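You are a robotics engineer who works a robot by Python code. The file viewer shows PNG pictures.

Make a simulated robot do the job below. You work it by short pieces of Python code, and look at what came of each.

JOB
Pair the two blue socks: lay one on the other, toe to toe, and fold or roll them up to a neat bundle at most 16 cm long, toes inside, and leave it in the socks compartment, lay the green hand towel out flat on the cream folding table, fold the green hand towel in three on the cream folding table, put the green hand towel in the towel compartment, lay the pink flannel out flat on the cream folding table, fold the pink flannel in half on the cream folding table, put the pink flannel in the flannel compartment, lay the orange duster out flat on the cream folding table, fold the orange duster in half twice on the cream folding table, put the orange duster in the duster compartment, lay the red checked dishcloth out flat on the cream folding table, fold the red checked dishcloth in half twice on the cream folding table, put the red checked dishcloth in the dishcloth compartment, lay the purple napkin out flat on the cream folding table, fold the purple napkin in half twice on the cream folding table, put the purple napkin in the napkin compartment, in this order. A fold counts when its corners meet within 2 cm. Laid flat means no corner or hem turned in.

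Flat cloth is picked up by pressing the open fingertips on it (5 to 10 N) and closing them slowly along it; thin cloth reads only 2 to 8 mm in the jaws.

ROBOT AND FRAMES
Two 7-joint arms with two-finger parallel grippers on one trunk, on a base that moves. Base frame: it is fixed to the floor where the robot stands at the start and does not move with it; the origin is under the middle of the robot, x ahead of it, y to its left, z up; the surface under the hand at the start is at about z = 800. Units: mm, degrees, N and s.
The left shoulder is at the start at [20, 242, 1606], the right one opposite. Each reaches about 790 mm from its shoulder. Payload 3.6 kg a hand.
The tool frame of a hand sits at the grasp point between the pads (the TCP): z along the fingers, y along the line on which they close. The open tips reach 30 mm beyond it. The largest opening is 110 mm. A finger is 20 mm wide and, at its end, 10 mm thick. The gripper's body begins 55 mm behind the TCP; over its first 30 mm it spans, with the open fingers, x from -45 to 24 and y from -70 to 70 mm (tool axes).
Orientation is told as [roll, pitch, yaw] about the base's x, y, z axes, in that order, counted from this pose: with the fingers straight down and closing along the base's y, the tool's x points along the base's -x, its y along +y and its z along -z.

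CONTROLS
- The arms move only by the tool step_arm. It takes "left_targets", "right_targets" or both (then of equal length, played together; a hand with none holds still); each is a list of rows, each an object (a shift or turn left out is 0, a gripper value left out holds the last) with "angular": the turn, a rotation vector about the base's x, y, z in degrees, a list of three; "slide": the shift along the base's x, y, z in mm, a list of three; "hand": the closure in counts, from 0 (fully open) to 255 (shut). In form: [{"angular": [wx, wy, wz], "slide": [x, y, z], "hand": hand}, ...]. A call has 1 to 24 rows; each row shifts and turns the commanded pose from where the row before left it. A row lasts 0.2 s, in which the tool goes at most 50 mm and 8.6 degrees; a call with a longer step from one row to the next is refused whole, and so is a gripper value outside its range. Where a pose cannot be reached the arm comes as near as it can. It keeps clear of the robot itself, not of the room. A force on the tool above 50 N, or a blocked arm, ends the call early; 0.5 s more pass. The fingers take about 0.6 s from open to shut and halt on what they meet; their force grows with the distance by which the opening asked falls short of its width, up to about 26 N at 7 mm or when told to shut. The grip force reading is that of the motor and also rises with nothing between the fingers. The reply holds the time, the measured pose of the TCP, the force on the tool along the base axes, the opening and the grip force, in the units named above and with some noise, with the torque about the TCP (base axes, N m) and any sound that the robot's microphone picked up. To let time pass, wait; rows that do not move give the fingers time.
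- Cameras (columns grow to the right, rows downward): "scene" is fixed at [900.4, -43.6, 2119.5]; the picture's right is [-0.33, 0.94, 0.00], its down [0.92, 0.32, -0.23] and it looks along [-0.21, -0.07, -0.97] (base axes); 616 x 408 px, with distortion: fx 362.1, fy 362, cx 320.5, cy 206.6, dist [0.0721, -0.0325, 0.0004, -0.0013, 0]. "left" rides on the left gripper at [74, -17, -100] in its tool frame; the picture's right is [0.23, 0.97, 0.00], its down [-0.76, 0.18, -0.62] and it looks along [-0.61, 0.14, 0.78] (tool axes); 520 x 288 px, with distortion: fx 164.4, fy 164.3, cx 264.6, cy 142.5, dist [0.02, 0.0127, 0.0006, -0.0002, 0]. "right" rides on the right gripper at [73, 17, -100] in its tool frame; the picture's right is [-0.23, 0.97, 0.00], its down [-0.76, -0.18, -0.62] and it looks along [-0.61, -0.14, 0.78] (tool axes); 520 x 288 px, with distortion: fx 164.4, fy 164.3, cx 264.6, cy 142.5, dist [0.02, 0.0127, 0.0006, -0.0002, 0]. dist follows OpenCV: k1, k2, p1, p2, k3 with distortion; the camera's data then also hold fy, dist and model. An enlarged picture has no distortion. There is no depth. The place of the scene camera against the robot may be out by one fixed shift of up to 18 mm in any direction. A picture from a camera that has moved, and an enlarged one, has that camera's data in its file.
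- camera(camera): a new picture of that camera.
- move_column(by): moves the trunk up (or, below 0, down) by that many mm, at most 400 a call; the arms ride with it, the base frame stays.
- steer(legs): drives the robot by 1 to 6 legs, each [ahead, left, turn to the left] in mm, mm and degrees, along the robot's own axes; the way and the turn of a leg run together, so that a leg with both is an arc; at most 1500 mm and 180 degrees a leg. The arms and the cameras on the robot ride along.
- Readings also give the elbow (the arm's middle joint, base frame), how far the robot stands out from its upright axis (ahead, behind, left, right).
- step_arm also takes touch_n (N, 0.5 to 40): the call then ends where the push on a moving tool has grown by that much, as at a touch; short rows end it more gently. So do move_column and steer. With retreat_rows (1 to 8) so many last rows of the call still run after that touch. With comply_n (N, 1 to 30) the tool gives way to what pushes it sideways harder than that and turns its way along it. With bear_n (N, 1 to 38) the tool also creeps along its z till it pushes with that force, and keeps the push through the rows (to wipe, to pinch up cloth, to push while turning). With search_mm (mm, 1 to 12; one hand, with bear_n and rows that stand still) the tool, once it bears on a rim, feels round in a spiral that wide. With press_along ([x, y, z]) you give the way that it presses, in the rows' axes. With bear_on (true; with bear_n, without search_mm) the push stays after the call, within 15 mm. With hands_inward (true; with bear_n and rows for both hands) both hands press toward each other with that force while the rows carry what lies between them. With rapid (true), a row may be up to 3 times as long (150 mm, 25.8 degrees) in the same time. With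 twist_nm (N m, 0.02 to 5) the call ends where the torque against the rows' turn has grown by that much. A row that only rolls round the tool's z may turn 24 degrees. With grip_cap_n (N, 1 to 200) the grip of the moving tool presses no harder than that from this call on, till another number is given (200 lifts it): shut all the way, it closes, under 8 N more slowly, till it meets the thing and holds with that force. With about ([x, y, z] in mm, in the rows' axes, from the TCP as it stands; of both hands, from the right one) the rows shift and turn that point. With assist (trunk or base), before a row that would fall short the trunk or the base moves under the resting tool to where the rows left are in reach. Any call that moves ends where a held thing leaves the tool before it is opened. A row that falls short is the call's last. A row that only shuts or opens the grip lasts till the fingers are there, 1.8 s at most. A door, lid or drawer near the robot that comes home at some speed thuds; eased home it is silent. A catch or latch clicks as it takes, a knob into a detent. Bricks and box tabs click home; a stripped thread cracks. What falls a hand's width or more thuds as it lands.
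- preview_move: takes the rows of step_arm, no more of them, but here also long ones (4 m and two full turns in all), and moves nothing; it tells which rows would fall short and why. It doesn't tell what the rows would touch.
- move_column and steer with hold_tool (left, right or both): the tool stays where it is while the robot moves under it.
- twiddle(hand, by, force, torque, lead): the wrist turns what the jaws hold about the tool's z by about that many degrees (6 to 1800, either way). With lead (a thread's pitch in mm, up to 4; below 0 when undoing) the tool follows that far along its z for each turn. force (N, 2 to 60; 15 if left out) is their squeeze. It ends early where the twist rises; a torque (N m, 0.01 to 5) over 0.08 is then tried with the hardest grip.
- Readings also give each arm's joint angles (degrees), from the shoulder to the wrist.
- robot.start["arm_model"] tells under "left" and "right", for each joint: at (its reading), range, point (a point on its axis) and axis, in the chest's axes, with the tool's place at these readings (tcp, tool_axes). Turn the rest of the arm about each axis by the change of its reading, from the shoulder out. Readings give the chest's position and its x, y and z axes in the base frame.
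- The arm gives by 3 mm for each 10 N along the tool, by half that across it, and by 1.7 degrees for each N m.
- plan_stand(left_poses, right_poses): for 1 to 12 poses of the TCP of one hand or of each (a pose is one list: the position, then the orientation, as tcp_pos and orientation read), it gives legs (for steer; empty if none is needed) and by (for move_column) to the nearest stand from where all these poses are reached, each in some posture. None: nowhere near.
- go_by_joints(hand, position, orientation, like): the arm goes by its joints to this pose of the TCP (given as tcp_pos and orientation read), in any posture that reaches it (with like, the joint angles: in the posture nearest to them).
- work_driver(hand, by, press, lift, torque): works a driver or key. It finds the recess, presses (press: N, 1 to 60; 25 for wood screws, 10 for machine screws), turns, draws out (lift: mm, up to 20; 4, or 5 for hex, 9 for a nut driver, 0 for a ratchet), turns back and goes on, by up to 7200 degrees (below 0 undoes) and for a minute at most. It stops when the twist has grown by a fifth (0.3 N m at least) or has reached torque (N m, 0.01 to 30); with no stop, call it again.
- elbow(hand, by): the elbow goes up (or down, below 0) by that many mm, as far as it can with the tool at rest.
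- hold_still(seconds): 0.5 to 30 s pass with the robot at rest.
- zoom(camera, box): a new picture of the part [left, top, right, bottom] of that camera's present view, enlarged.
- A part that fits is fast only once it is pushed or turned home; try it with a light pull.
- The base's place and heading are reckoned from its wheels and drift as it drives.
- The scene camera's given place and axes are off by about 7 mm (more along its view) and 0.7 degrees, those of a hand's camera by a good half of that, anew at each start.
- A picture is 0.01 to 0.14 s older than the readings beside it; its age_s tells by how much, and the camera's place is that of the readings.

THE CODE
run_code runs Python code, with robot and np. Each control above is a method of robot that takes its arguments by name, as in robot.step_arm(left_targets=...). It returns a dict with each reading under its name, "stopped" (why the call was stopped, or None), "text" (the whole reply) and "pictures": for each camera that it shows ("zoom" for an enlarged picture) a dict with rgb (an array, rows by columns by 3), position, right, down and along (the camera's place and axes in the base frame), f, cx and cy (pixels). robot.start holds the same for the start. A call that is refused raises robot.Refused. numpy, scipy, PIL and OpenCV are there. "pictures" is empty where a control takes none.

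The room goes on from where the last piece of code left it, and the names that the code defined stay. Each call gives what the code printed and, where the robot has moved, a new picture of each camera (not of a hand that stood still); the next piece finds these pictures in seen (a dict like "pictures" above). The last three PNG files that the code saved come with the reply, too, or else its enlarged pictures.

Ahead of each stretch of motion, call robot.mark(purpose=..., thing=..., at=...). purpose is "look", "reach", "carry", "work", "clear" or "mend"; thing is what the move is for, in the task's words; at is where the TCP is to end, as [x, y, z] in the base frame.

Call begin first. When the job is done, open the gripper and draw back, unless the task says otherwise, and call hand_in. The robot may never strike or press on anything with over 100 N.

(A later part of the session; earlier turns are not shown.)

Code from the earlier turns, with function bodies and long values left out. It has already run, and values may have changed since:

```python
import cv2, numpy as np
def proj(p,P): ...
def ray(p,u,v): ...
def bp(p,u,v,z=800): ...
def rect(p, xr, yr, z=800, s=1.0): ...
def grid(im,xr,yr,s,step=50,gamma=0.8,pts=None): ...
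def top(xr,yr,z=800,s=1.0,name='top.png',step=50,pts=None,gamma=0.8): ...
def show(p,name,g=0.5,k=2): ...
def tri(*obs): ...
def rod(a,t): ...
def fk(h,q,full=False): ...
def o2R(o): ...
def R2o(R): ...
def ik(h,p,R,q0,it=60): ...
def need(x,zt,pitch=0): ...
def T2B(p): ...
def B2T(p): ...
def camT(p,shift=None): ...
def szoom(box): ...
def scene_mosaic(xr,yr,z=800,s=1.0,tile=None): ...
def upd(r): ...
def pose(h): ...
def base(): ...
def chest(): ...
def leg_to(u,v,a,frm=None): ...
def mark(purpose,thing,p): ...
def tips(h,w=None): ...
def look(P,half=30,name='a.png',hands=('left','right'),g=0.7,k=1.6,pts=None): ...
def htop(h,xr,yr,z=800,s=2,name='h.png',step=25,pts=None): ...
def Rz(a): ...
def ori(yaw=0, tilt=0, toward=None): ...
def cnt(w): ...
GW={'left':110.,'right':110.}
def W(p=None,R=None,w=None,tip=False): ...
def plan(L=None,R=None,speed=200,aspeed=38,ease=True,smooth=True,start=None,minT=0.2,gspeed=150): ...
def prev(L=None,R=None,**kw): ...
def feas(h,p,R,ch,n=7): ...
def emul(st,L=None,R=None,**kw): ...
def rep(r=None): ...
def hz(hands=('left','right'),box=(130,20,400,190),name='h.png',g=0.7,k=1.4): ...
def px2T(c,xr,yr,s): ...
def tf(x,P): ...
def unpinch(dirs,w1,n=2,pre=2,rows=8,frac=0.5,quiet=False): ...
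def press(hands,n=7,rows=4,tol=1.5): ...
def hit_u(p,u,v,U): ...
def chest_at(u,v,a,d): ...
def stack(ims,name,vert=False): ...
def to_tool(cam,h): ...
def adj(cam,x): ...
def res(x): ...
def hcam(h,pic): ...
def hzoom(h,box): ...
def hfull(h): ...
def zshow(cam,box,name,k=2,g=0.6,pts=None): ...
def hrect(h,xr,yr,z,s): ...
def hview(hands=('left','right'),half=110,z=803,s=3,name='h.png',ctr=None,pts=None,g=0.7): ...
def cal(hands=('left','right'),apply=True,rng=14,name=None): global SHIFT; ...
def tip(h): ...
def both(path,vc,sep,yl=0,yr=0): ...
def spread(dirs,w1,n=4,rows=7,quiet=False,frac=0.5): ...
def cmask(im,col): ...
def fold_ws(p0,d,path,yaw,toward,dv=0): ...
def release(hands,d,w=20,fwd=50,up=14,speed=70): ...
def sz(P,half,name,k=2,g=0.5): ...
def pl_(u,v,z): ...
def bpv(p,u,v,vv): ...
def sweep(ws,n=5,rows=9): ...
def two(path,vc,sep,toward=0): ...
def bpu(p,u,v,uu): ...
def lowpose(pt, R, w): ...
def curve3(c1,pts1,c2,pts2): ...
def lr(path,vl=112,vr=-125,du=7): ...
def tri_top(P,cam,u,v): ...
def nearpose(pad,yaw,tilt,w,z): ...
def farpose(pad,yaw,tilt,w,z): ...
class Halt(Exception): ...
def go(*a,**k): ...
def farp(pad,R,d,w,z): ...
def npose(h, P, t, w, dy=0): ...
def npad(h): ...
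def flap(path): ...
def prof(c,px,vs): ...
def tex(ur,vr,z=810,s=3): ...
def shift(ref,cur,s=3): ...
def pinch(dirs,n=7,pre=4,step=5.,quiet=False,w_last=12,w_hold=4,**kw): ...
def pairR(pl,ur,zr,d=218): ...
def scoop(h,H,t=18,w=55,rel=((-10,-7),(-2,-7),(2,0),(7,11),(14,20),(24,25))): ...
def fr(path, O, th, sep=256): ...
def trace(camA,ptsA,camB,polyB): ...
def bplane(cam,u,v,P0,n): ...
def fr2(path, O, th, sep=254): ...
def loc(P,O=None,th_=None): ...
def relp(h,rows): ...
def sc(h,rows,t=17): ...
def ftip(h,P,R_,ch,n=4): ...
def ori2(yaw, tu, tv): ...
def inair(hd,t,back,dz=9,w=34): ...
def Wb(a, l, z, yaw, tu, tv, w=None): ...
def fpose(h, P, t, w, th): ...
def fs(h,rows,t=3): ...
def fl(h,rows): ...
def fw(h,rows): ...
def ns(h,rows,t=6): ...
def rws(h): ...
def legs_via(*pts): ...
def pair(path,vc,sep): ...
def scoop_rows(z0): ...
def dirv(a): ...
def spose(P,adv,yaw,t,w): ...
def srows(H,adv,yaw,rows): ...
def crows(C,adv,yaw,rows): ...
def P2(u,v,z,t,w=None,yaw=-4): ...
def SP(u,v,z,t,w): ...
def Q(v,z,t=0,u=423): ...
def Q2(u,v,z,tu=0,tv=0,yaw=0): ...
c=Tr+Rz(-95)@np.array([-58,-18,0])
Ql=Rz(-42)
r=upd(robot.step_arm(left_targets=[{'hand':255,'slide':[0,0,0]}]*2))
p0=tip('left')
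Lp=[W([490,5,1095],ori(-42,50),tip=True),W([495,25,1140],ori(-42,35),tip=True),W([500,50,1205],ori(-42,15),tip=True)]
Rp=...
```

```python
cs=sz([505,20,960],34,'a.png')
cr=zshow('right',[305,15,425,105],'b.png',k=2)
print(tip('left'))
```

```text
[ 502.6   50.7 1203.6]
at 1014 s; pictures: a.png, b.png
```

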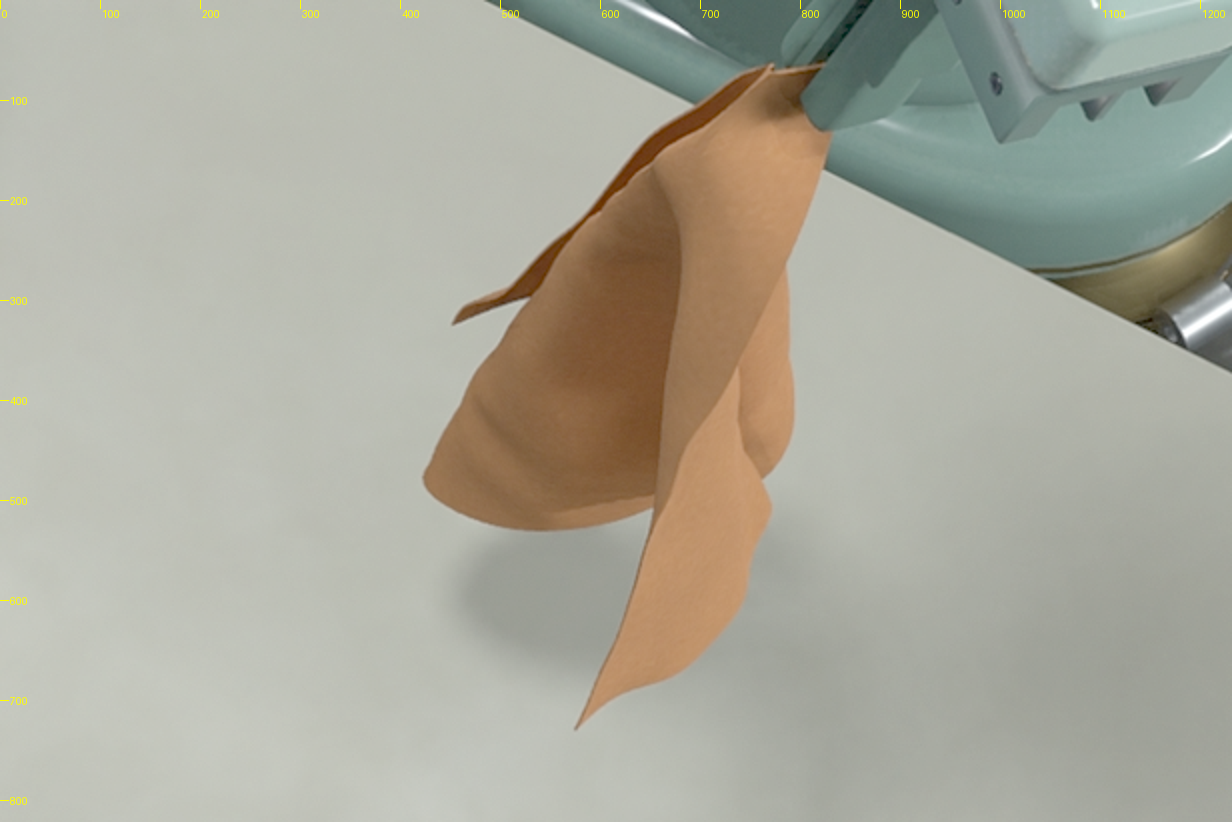

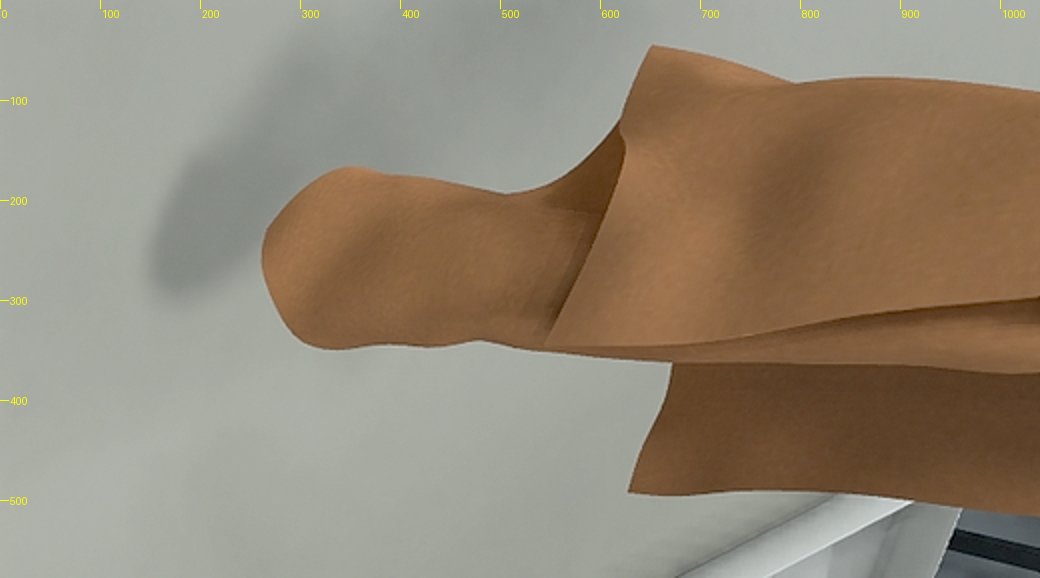

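```python
print('A',tri((cr,628,492),(cs,576,730)))
print('B',tri((cr,545,346),(cs,452,324)))
print('bottom',tri((cr,262,260),(cs,470,515)),tri((cr,320,348),(cs,424,480)))
print('near',tri((cr,651,45),(cs,790,440)))
```

```text
A (array([597.2,  50.4, 976. ]), array([2.5, 2.5]))
B (array([518.6, -29.5, 999.2]), array([2.2, 2.2]))
bottom (array([518.1,  -9.5, 860.7]), array([1.6, 1.6])) (array([533.7, -24.3, 910.5]), array([2.4, 2.4]))
near (array([477.2,  67. , 940.6]), array([4.6, 4.6]))
at 1014 s; pictures: none, as the robot has not moved
```

```python
TL=np.array([525,80,1200.]);c=TL+Rz(-48)@np.array([16,-81,-205]);print(c)
ya=78
Lp=[W(TL,ori(-70,10,-60),tip=True),W(TL,ori(-90,10,-90),tip=True)]
Rp=[W(c-dirv(ya)*140+[0,0,25],ori(45,45,ya),24,tip=True),W(c-dirv(ya)*60+[0,0,10],ori(ya,62),24,tip=True)]
print(prev(Lp+Lp[-1:],Rp+[W(c+dirv(ya)*20,ori(ya,62),24,tip=True)])[1][:300])
mark('mend','orange duster',list(c-dirv(ya)*85))
try: go(Lp,Rp,speed=120,aspeed=35)
except Halt as ex: print('halt',ex)
upd(robot.hold_still(seconds=1.5))
cs=sz(c+[0,10,0],26,'a.png')
cr=zshow('right',[150,20,380,190],'b.png',k=2);print(tip('left'),tip('right'))
```

```text
[475.5  13.9 995. ]
every row is in reach
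L [ 520.7   84.9 1231.1] [  0.3 -10.1 -87.8] w 1.6 gf 26.0 F [ 0.4  0.4 -0.7] elb [ 268.  158. 1275.] q [ 129    0  -71   15  161 -161    5]
R [ 457.3  -71.  1018.4] [ -0.1 -62.3  78.2] w 23.9 gf 0.1 F [ 0.2  0.3 -0.7] elb [ 243. -404.  948.] q [ 62  23 -35 102 105 -82  -1]
t 1017.4 base [-94.9 -58.6   0.7] chest [ -16.9  -57.1 1126. ] bow 12.0 [-240.0, 523.0]
[ 521.1   79.9 1201.6] [ 462.5  -45.  1004.5]
at 1019 s; pictures: scene, right, left, a.png, b.png
```

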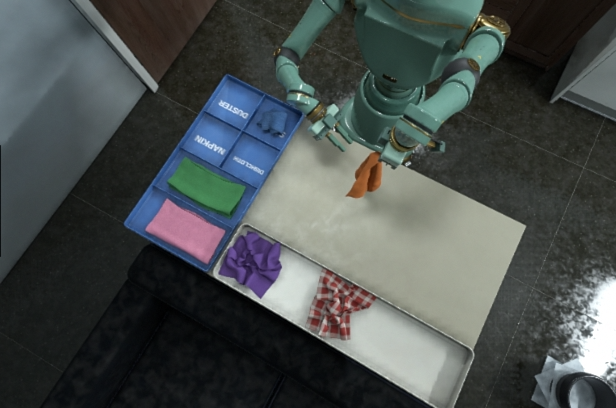

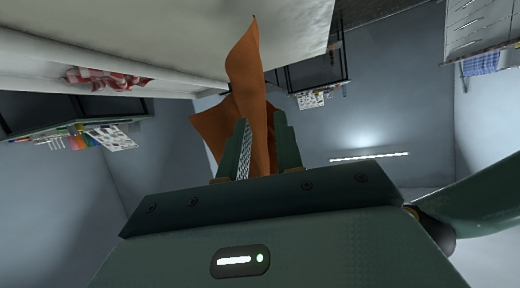

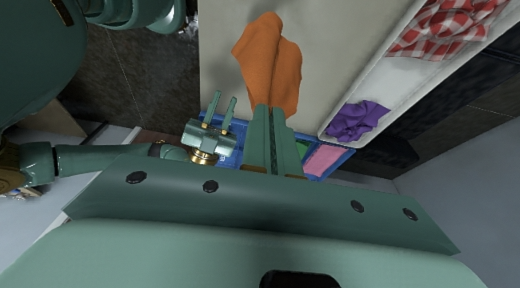

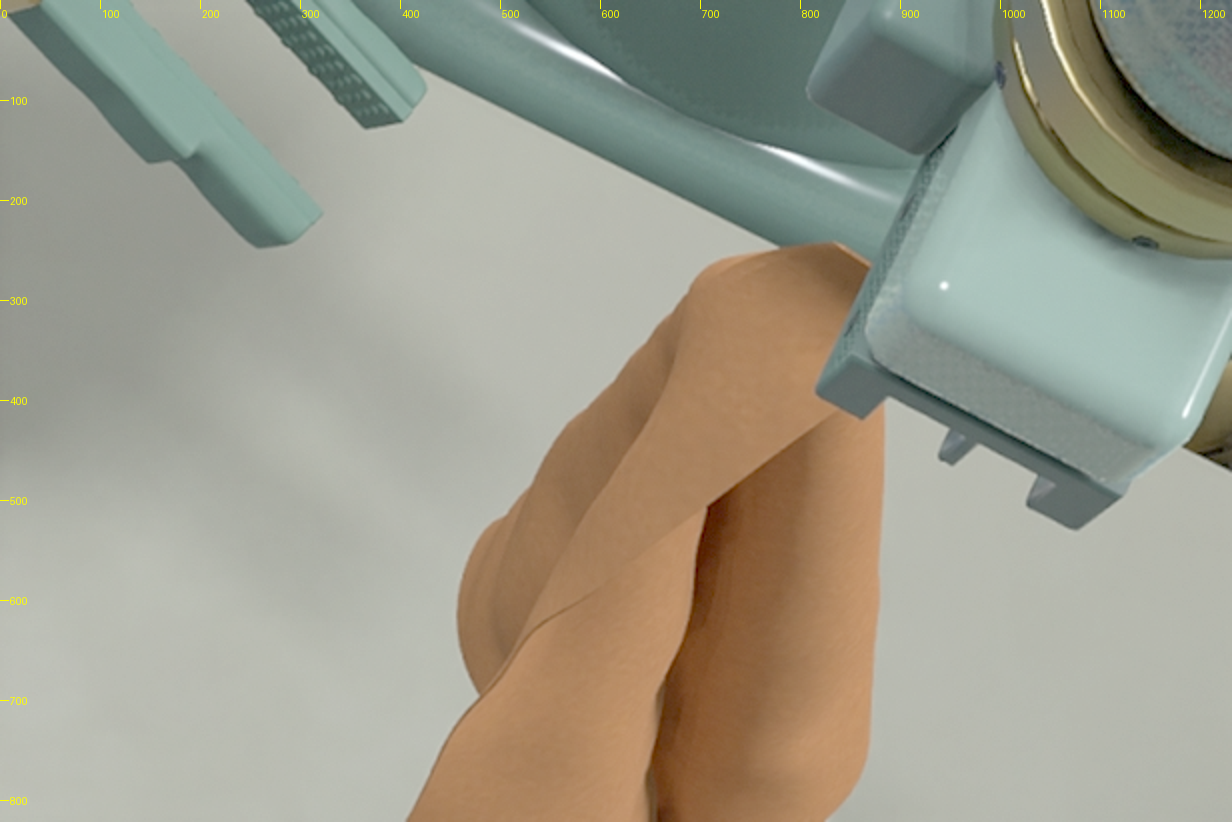

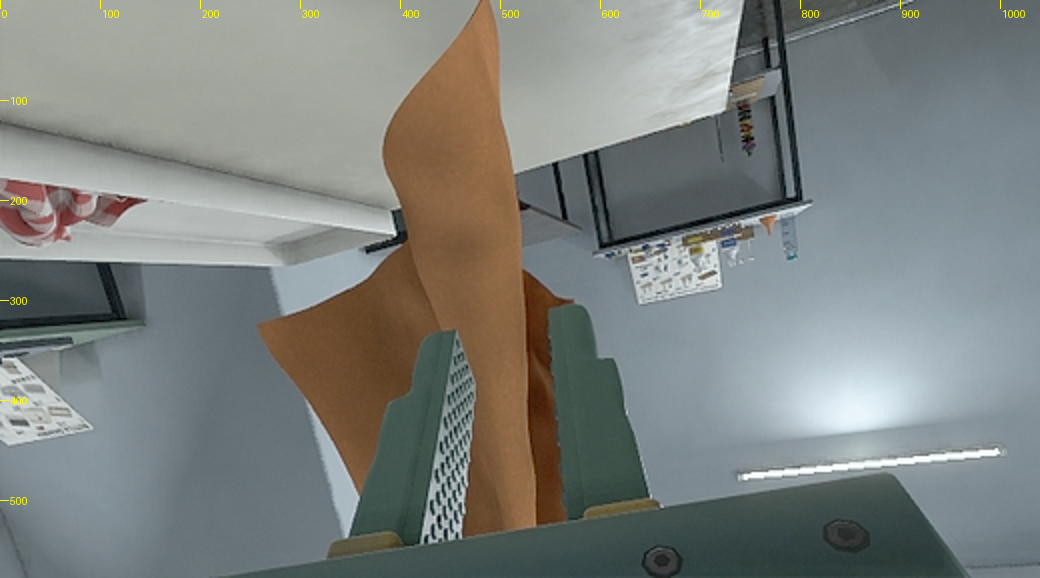

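```python
cl=zshow('left',[200,0,340,110],'c.png',k=2)
cr=zshow('right',[225,70,315,140],'b.png',k=2)
sz([500,60,1000],40,'a.png');
```

```text
at 1019 s; pictures: c.png, b.png, a.png
```

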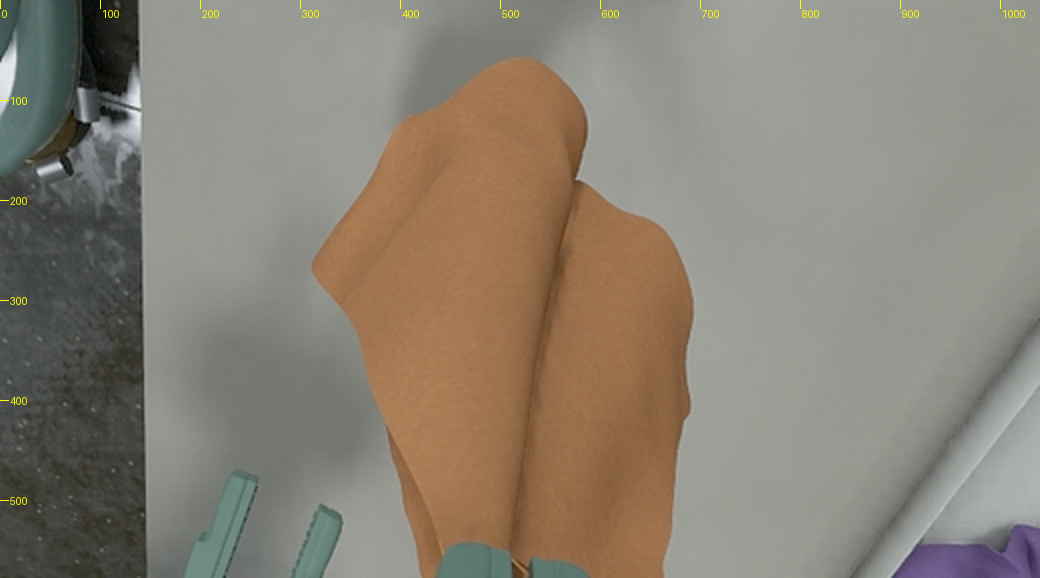

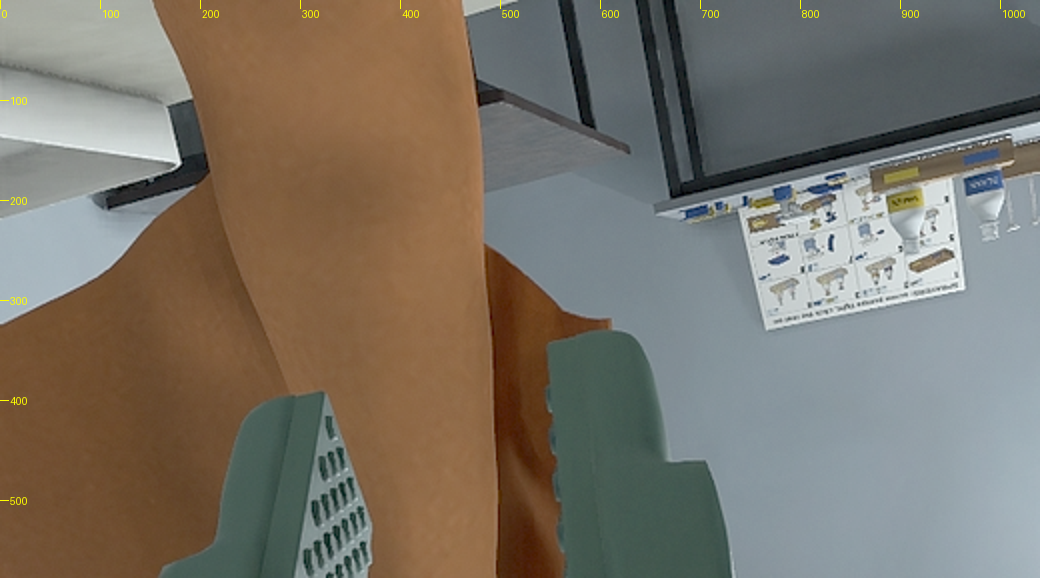

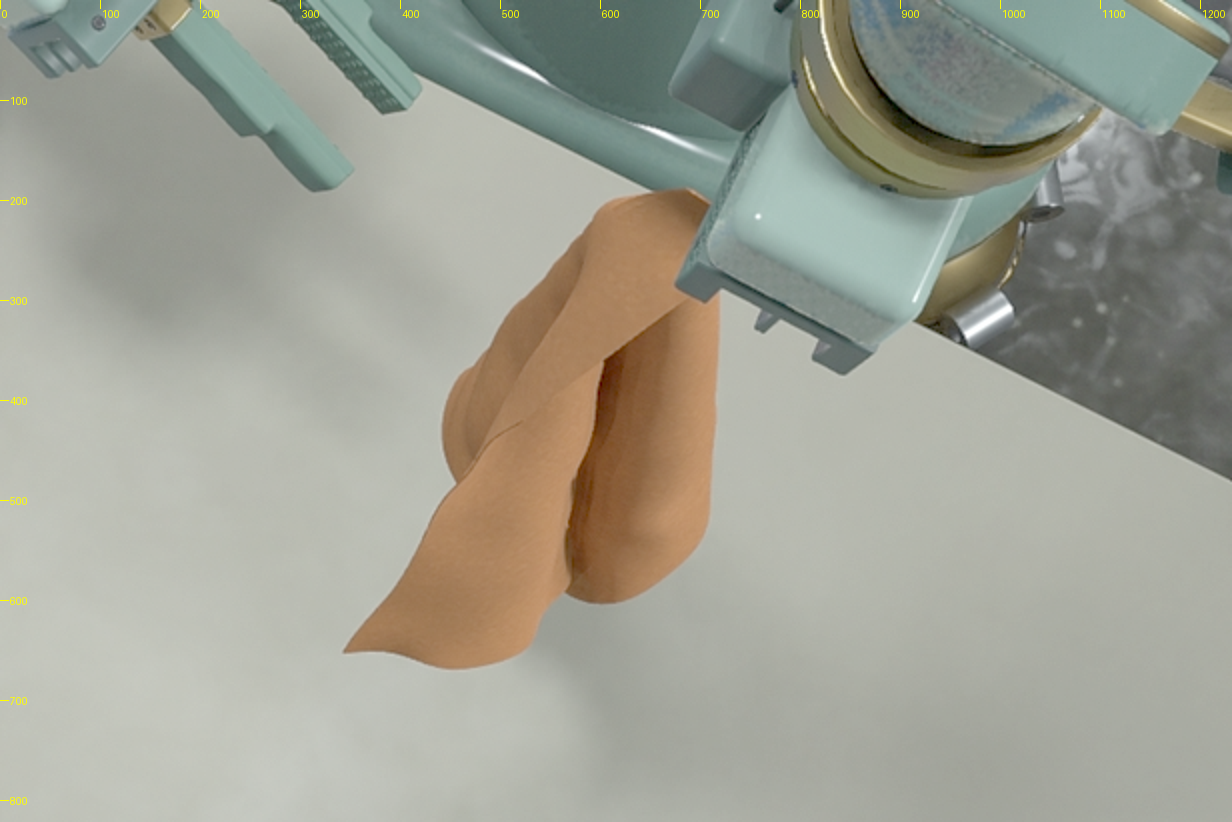

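```python
cs=sz([500,60,1000],40,None)
cr1=zshow('right',[150,20,380,190],None,k=2)
print('A',tri((cr1,257,325),(cs,343,652)))
print('B?',tri((cr,610,320),(cl,312,265)))
for q in [(355,325),(385,425),(405,495)]: print(q,tri((cr,610,320),(cl,*q)))
o=np.array(cr['position']);d=ray(cr,610,320);print(o,d/np.linalg.norm(d))
for s in (150,170,190,210,230):
    X=o+d/np.linalg.norm(d)*s;print(X.round(0),np.linalg.norm(X-tip('left')).round(0),proj(cl,X)[0].round(0),proj(cs,X)[0].round(0))
```

```text
A (array([605.3,  19.4, 977. ]), array([0.4, 0.4]))
B? (array([461.9,  41.5, 995.5]), array([1.4, 1.4]))
(355, 325) (array([469.1,  28.3, 995.8]), array([8.5, 8.5]))
(385, 425) (array([474.5,  -1. , 997.8]), array([20.2, 20.2]))
(405, 495) (array([ 478.7,  -23. , 1000.5]), array([29.3, 29.3]))
[ 411.9 -191.1  996.5] [ 0.2  1.  -0. ]
[444. -45. 996.] 252.0 [247. 476.] [402. 120.]
[449. -25. 996.] 242.0 [261. 435.] [450. 158.]
[453.  -6. 996.] 233.0 [277. 391.] [498. 197.]
[457.  14. 996.] 225.0 [294. 343.] [547. 235.]
[462.  34. 995.] 219.0 [312. 291.] [595. 274.]
at 1019 s; pictures: 2837_zoom.png, 2838_zoom.png
```

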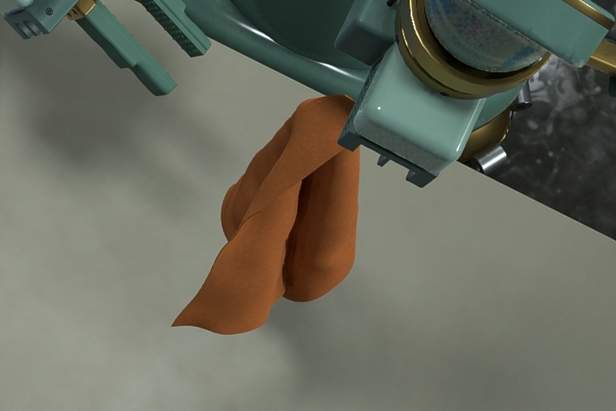

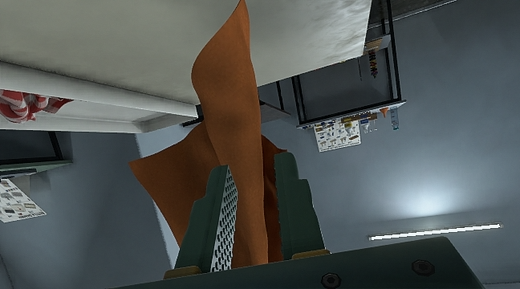

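```python
c=np.array([462,41.5,1005.]);ya=62
try: go(None,[W(c-dirv(ya)*55,ori(ya,68),22,tip=True),W(c-dirv(ya)*20,ori(ya,68),22,tip=True)],speed=80)
except Halt as ex: print('halt',ex)
cl=zshow('left',[190,10,320,110],'c.png',k=2)
cr=zshow('right',[205,60,325,150],'b.png',k=2)
cs=sz([480,50,1000],26,'a.png');print(tip('right'))
```

```text
L [ 520.7   85.2 1231.1] [  0.3 -10.1 -87.7] w 1.6 gf 25.9 F [ 0.3 -0.4 -0.7] elb [ 273.  162. 1273.] q [ 129    0  -71   15  161 -160    5]
R [ 439.4    0.4 1015.8] [ -1.  -68.   63.1] w 22.2 gf 0.0 F [-0.5 -0.5  0.8] elb [ 230. -348.  916.] q [ 55  13 -40 112  69 -74  21]
t 1021.1 base [-94.9 -58.6   0.7] chest [ -17.2  -56.9 1126.5] bow 11.9 [-240.0, 523.0]
[ 452.4   25.  1004.6]
at 1021 s; pictures: scene, right, c.png, b.png, a.png
```

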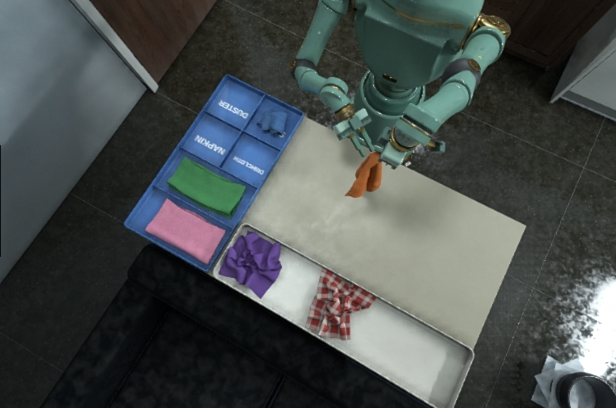

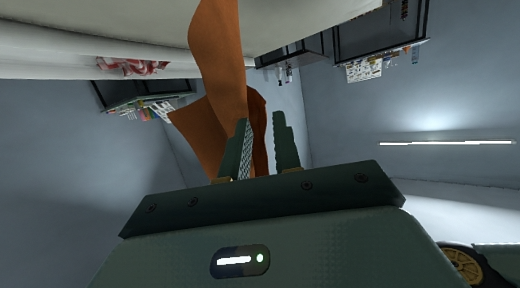

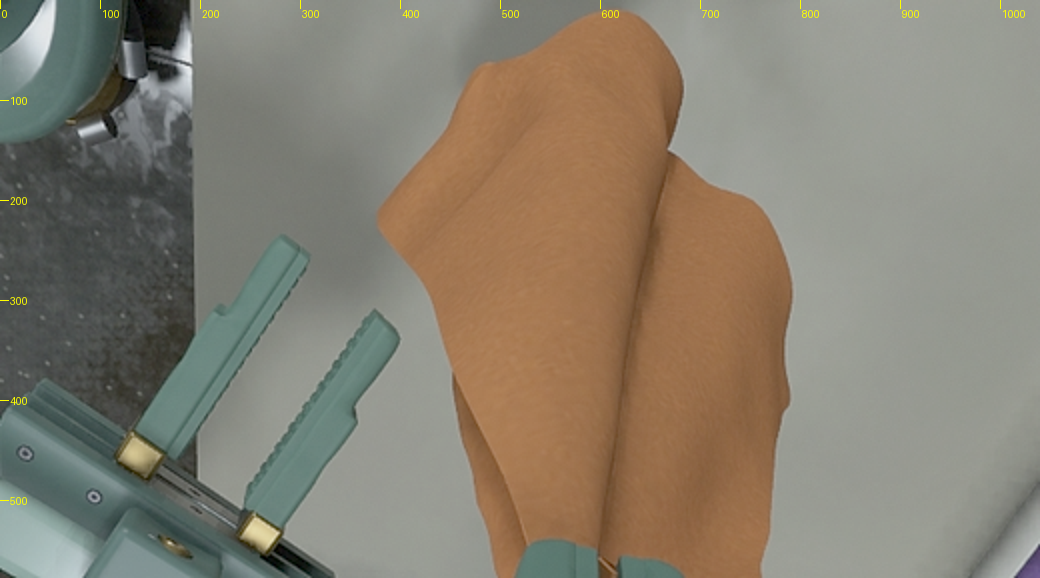

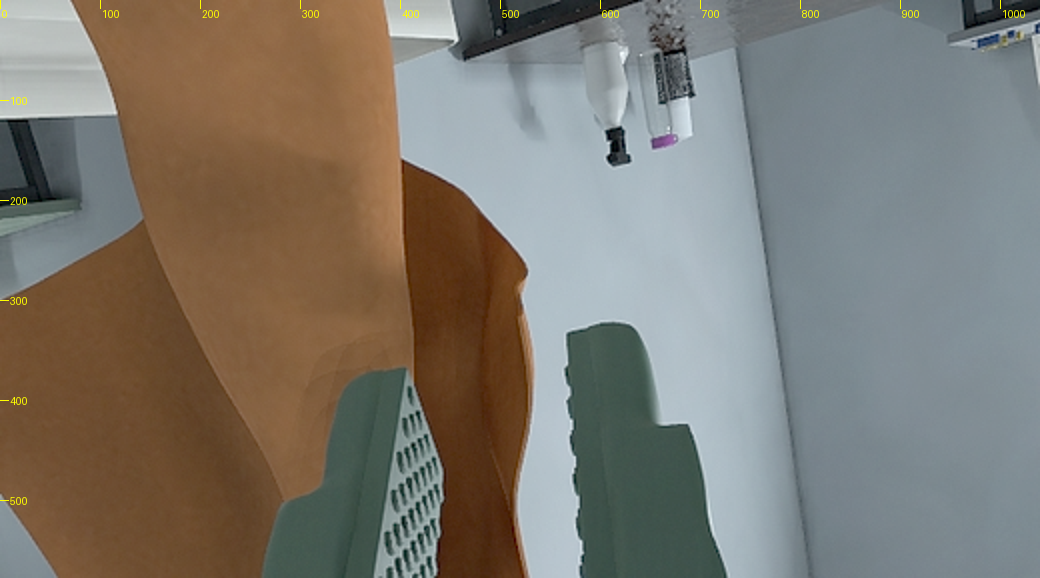

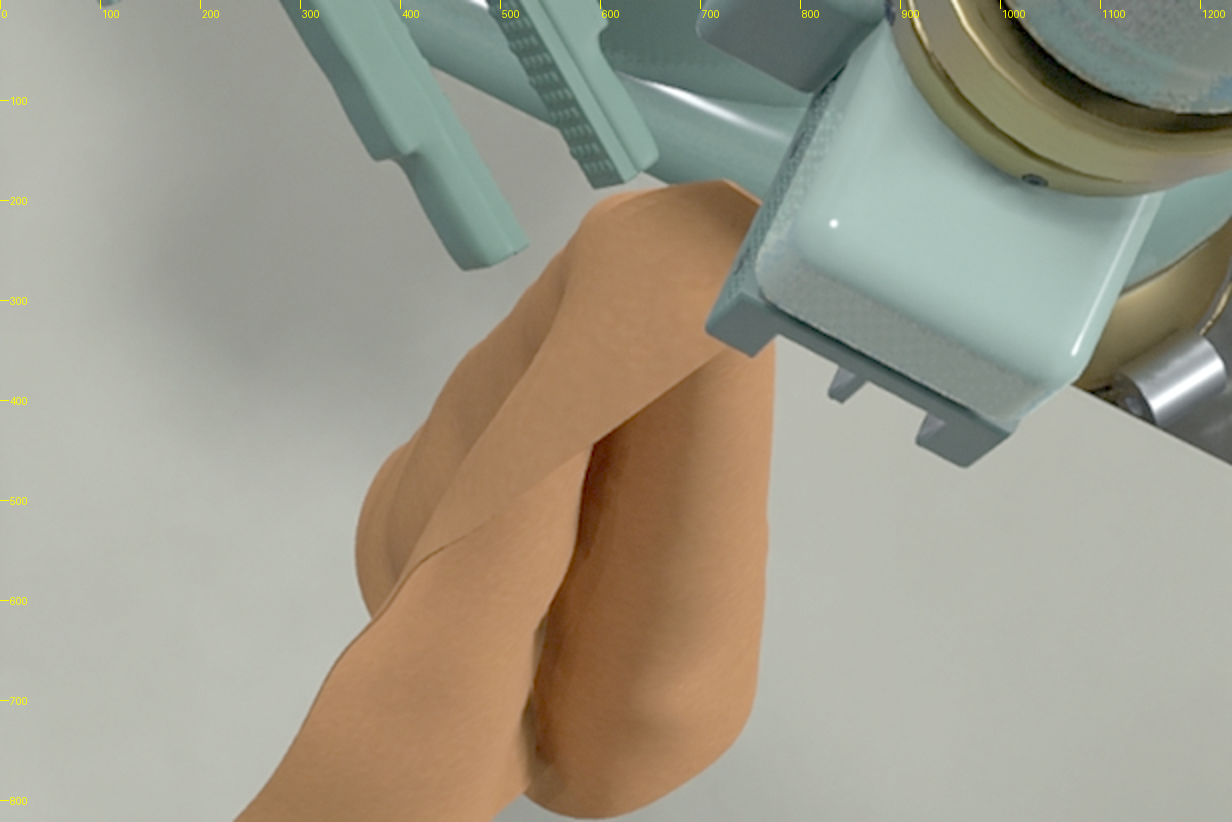

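```python
p0=tip('right')
try: go(None,[W(p0+dirv(ya)*38+[0,0,-5],ori(ya,68),18,tip=True)],speed=45)
except Halt as ex: print('halt',ex)
r=upd(robot.step_arm(right_targets=[{'hand':255,'slide':[0,0,0]}]*2));GW['right']=0;rep(r)
cl=zshow('left',[190,10,320,110],'c.png',k=2)
cr=zshow('right',[205,60,325,150],'b.png',k=2)
```

```text
L [ 520.6   85.1 1231.1] [  0.3 -10.1 -87.7] w 1.6 gf 26.5 F [-0.5  0.1 -1.3] elb [ 273.  162. 1273.] q [ 129    0  -71   15  161 -160    5]
R [ 457.3   34.4 1010.9] [  0.4 -67.9  61.3] w 18.0 gf 0.0 F [ 0.2  0.  -0.2] elb [ 239. -317.  914.] q [ 57   8 -42 105  65 -72  19]
t 1023.0 base [-94.9 -58.6   0.7] chest [ -17.2  -57.  1126.5] bow 11.9 [-240.0, 523.0]
L [ 520.7   85.2 1231.1] [  0.3 -10.1 -87.7] w 1.6 gf 26.8 F [-0.3 -0.6  0.3] elb [ 273.  162. 1273.] q [ 129    0  -71   15  161 -160    5]
R [ 456.7   34.  1009.5] [  0.4 -67.9  61.4] w 1.9 gf 25.7 F [-0.3  0.2 -0.4] elb [ 237. -318.  916.] q [ 57   8 -42 105  65 -72  19]
t 1024.0 base [-94.9 -58.6   0.7] chest [ -17.2  -57.  1126.5] bow 11.9 [-240.0, 523.0]
at 1025 s; pictures: scene, right, c.png, b.png
```

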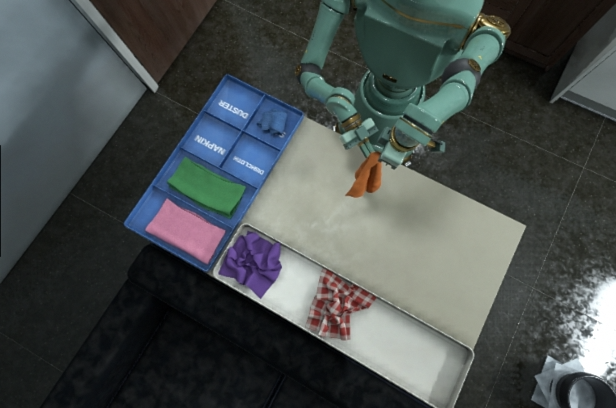

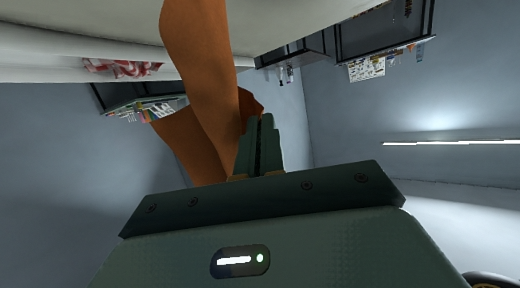

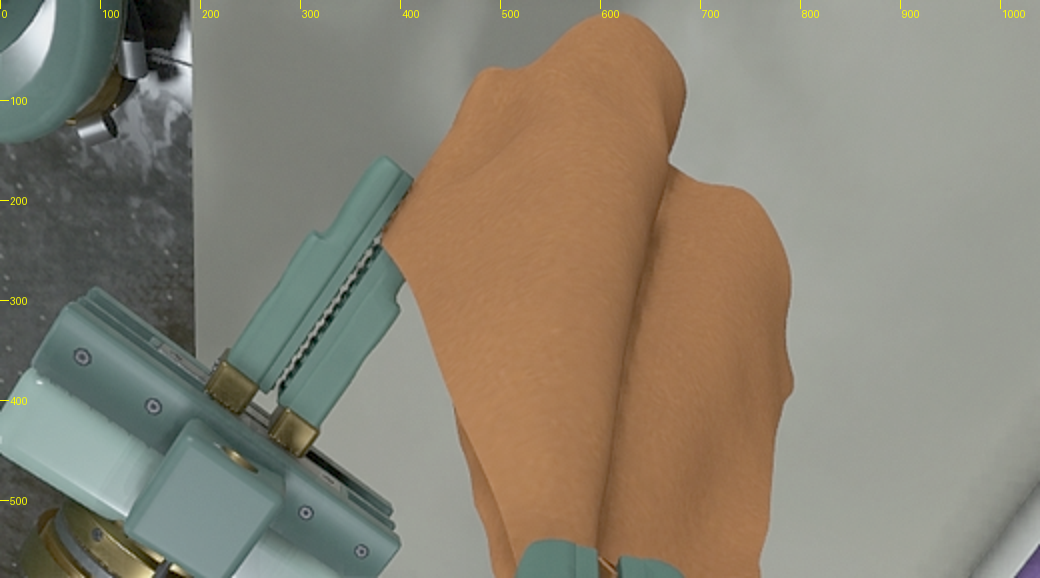

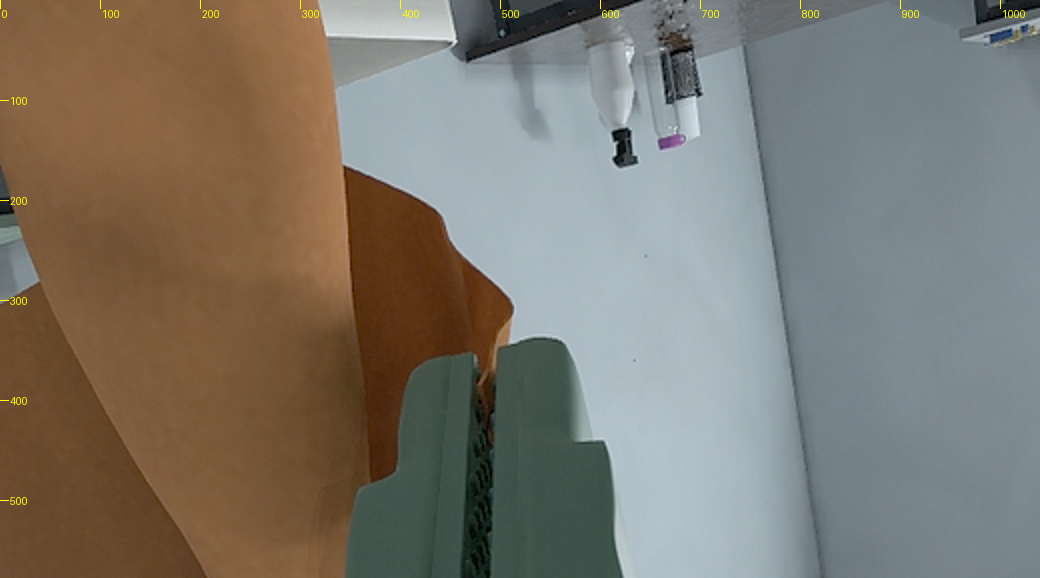

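```python
mark('mend','orange duster',[520,-112,1130])
Lp=[W([520,95,1170],ori(-90,6,-90),tip=True),W([520,108,1125],ori(-90,0),tip=True),W([520,112,1100],ori(-90,0),tip=True)]
Rp=[W([485,-30,1020],ori(75,48),tip=True),W([510,-95,1065],ori(86,20),tip=True),W([520,-112,1100],ori(90,0),tip=True)]
try: go(Lp,Rp,speed=110,aspeed=45)
except Halt as ex: print('halt',ex)
upd(robot.hold_still(seconds=1.0))
cl=zshow('left',[120,0,420,170],'c.png',k=2)
cr=zshow('right',[120,0,420,170],'b.png',k=2)
cs=sz([520,0,1000],50,'a.png');print(tip('left'),tip('right'))
```

```text
L [ 520.8  112.6 1129.3] [ -0.3   0.  -90.3] w 1.6 gf 25.8 F [ 0.2  0.1 -0.2] elb [ 287.  251. 1218.] q [ 118   17  -81   53  152 -144    4]
R [ 522.9 -113.1 1132.6] [-0.2 -0.2 90.1] w 1.9 gf 26.1 F [0.6 0.3 0.4] elb [ 300. -269. 1211.] q [ 116    0  -71   40  145 -149   12]
t 1028.0 base [-94.9 -58.6   0.6] chest [ -19.1  -56.7 1130.3] bow 11.8 [-240.0, 523.0]
[ 520.1  112.8 1099.6] [ 522.9 -112.7 1102.4]
at 1030 s; pictures: scene, right, left, c.png, b.png, a.png
```

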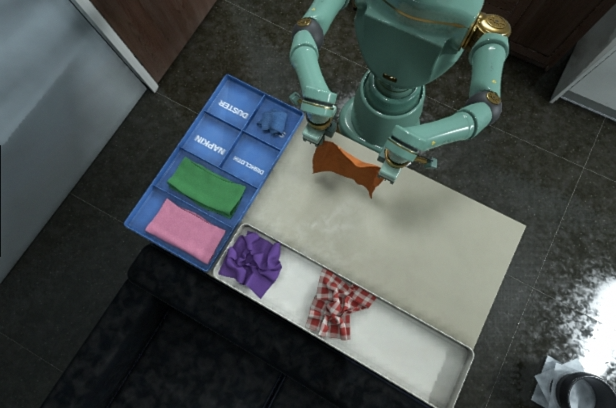

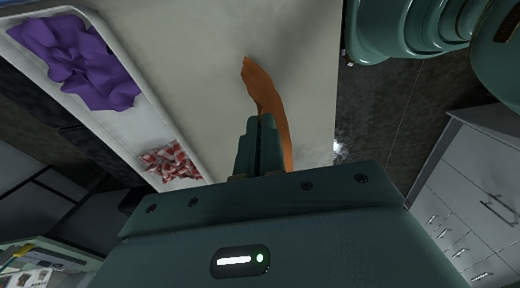

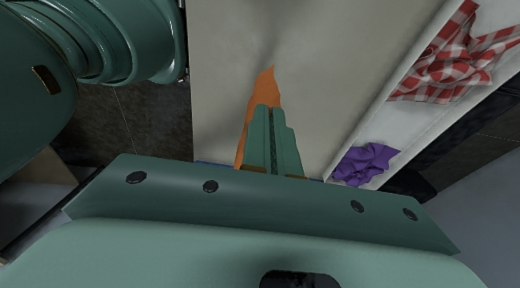

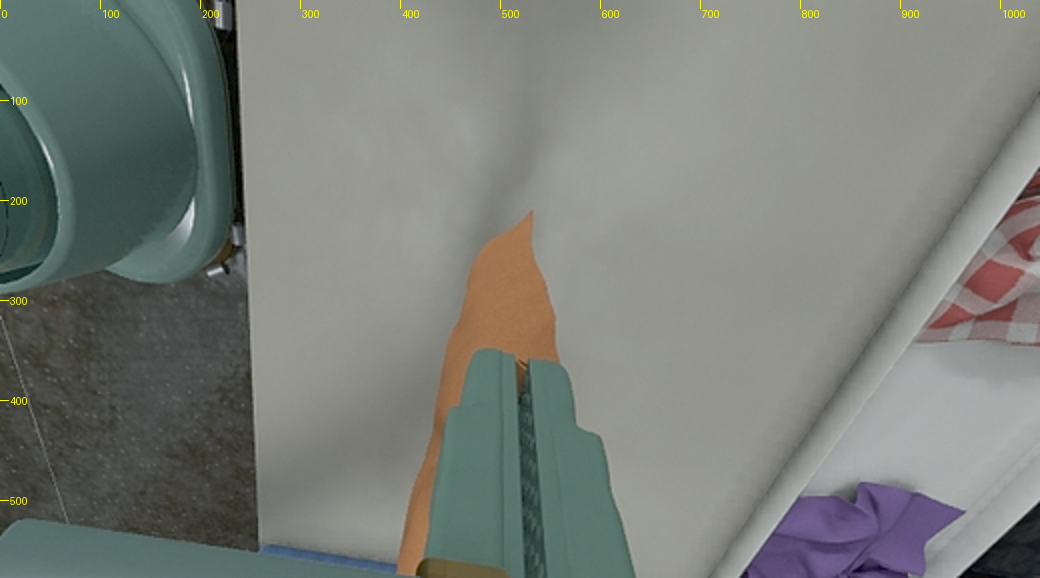

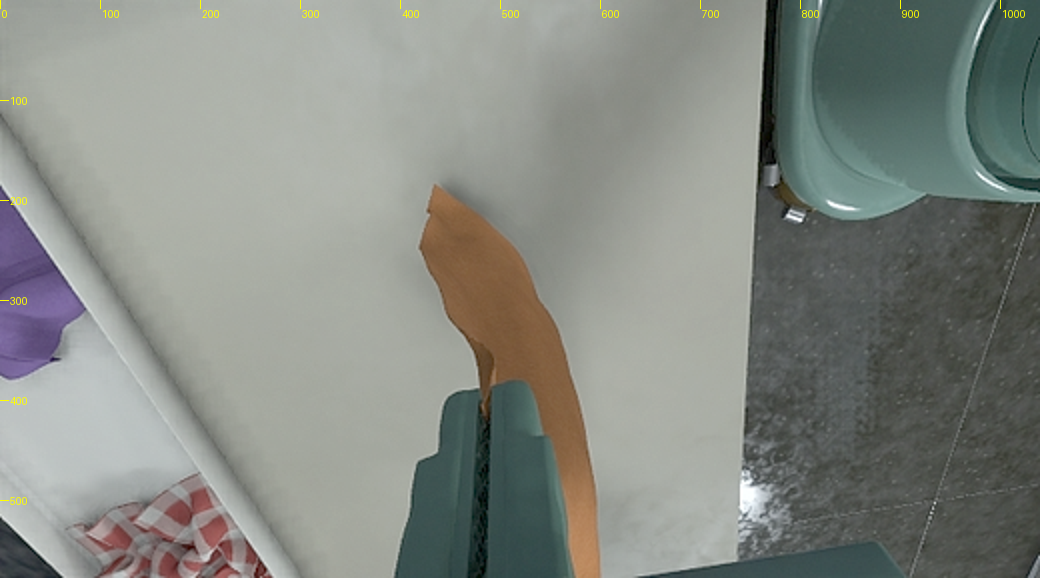

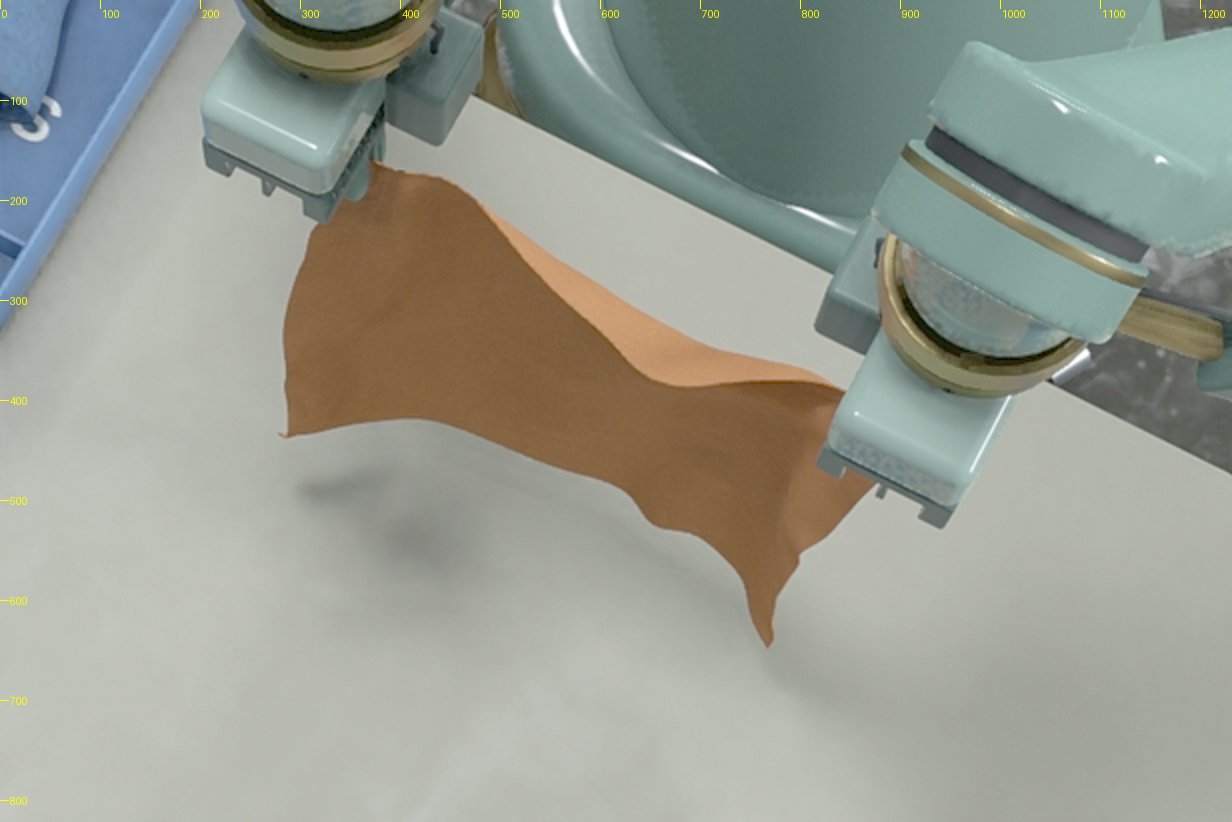

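```python
print(base(), tip('left'), tip('right'), GW)
```

```text
[-94.9 -58.6   0.7] [ 520.1  112.8 1099.6] [ 522.9 -112.7 1102.4] {'left': 0, 'right': 0}
at 1030 s; pictures: none, as the robot has not moved
```

```python
top((300,1150),(-700,700),800,0.8,'top.png')
zshow('left',[0,0,520,288],'l.png',k=1.5);zshow('right',[0,0,520,288],'r.png',k=1.5);rep()
```

```text
L [ 520.3  112.8 1129.6] [ -0.3   0.  -90.3] w 1.6 gf 26.3 F [ 0.6  0.1 -0.4] elb [ 288.  250. 1213.] q [ 118   17  -81   53  152 -144    4]
R [ 522.8 -112.8 1132.4] [-0.2 -0.3 90.1] w 1.9 gf 26.4 F [ 0.6  0.7 -0.1] elb [ 303. -268. 1212.] q [ 116    0  -71   40  145 -149   12]
t 1029.3 base [-94.9 -58.6   0.7] chest [ -19.1  -56.6 1130.3] bow 11.8 [-240.0, 523.0]
at 1030 s; pictures: top.png, l.png, r.png
```

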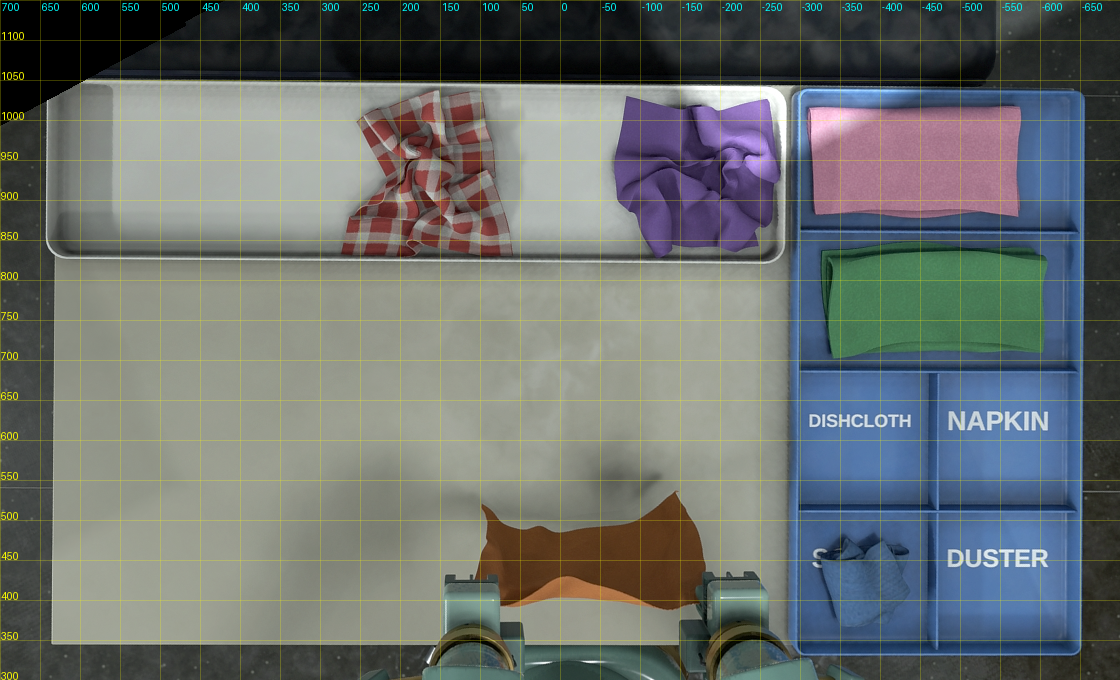

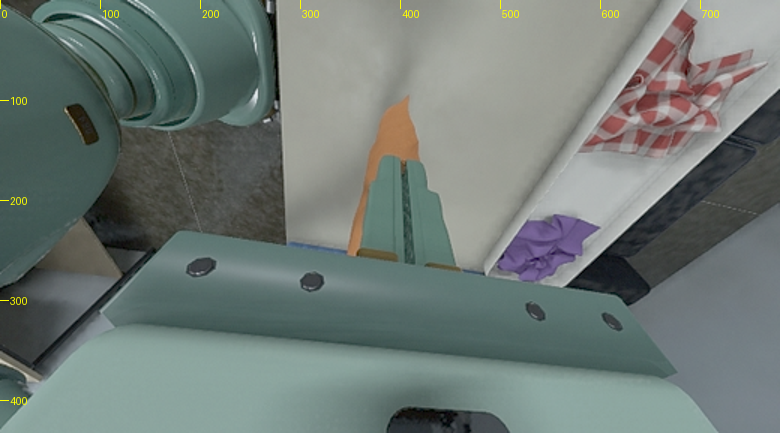

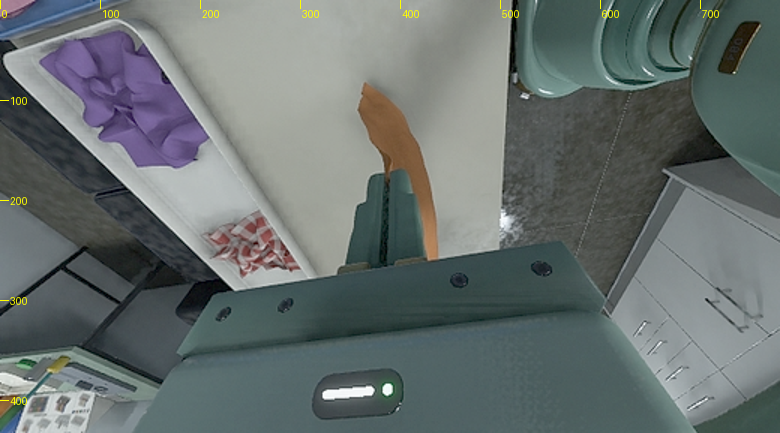

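```python
print(base())
for u0,t0 in ((672,30),(660,30),(650,26)):
    path=[(u0-30,1092,t0-6),(u0,1062,t0),(u0-20,1025,t0),(u0-62,985,t0),(540,932,t0),(475,882,30),(418,842,34),(382,818,38)]
    L,R=two(path,0,236)
    print(u0,t0,prev(L,R)[1][:400])
    for b in (-70,-50):
        print('  ',b,emul((b,-20,0.6,480),L,R))
cr=zshow('right',[180,30,360,190],'b.png',k=2)
cl=zshow('left',[180,30,360,190],'c.png',k=2)
sz([520,0,1050],45,'a.png');
```

```text
[-94.9 -58.6   0.7]
672 30 every row is in reach
   -70 ok
   -50 ok
660 30 every row is in reach
   -70 ok
   -50 ok
650 26 every row is in reach
   -70 ok
   -50 ok
at 1030 s; pictures: scene, b.png, c.png, a.png
```

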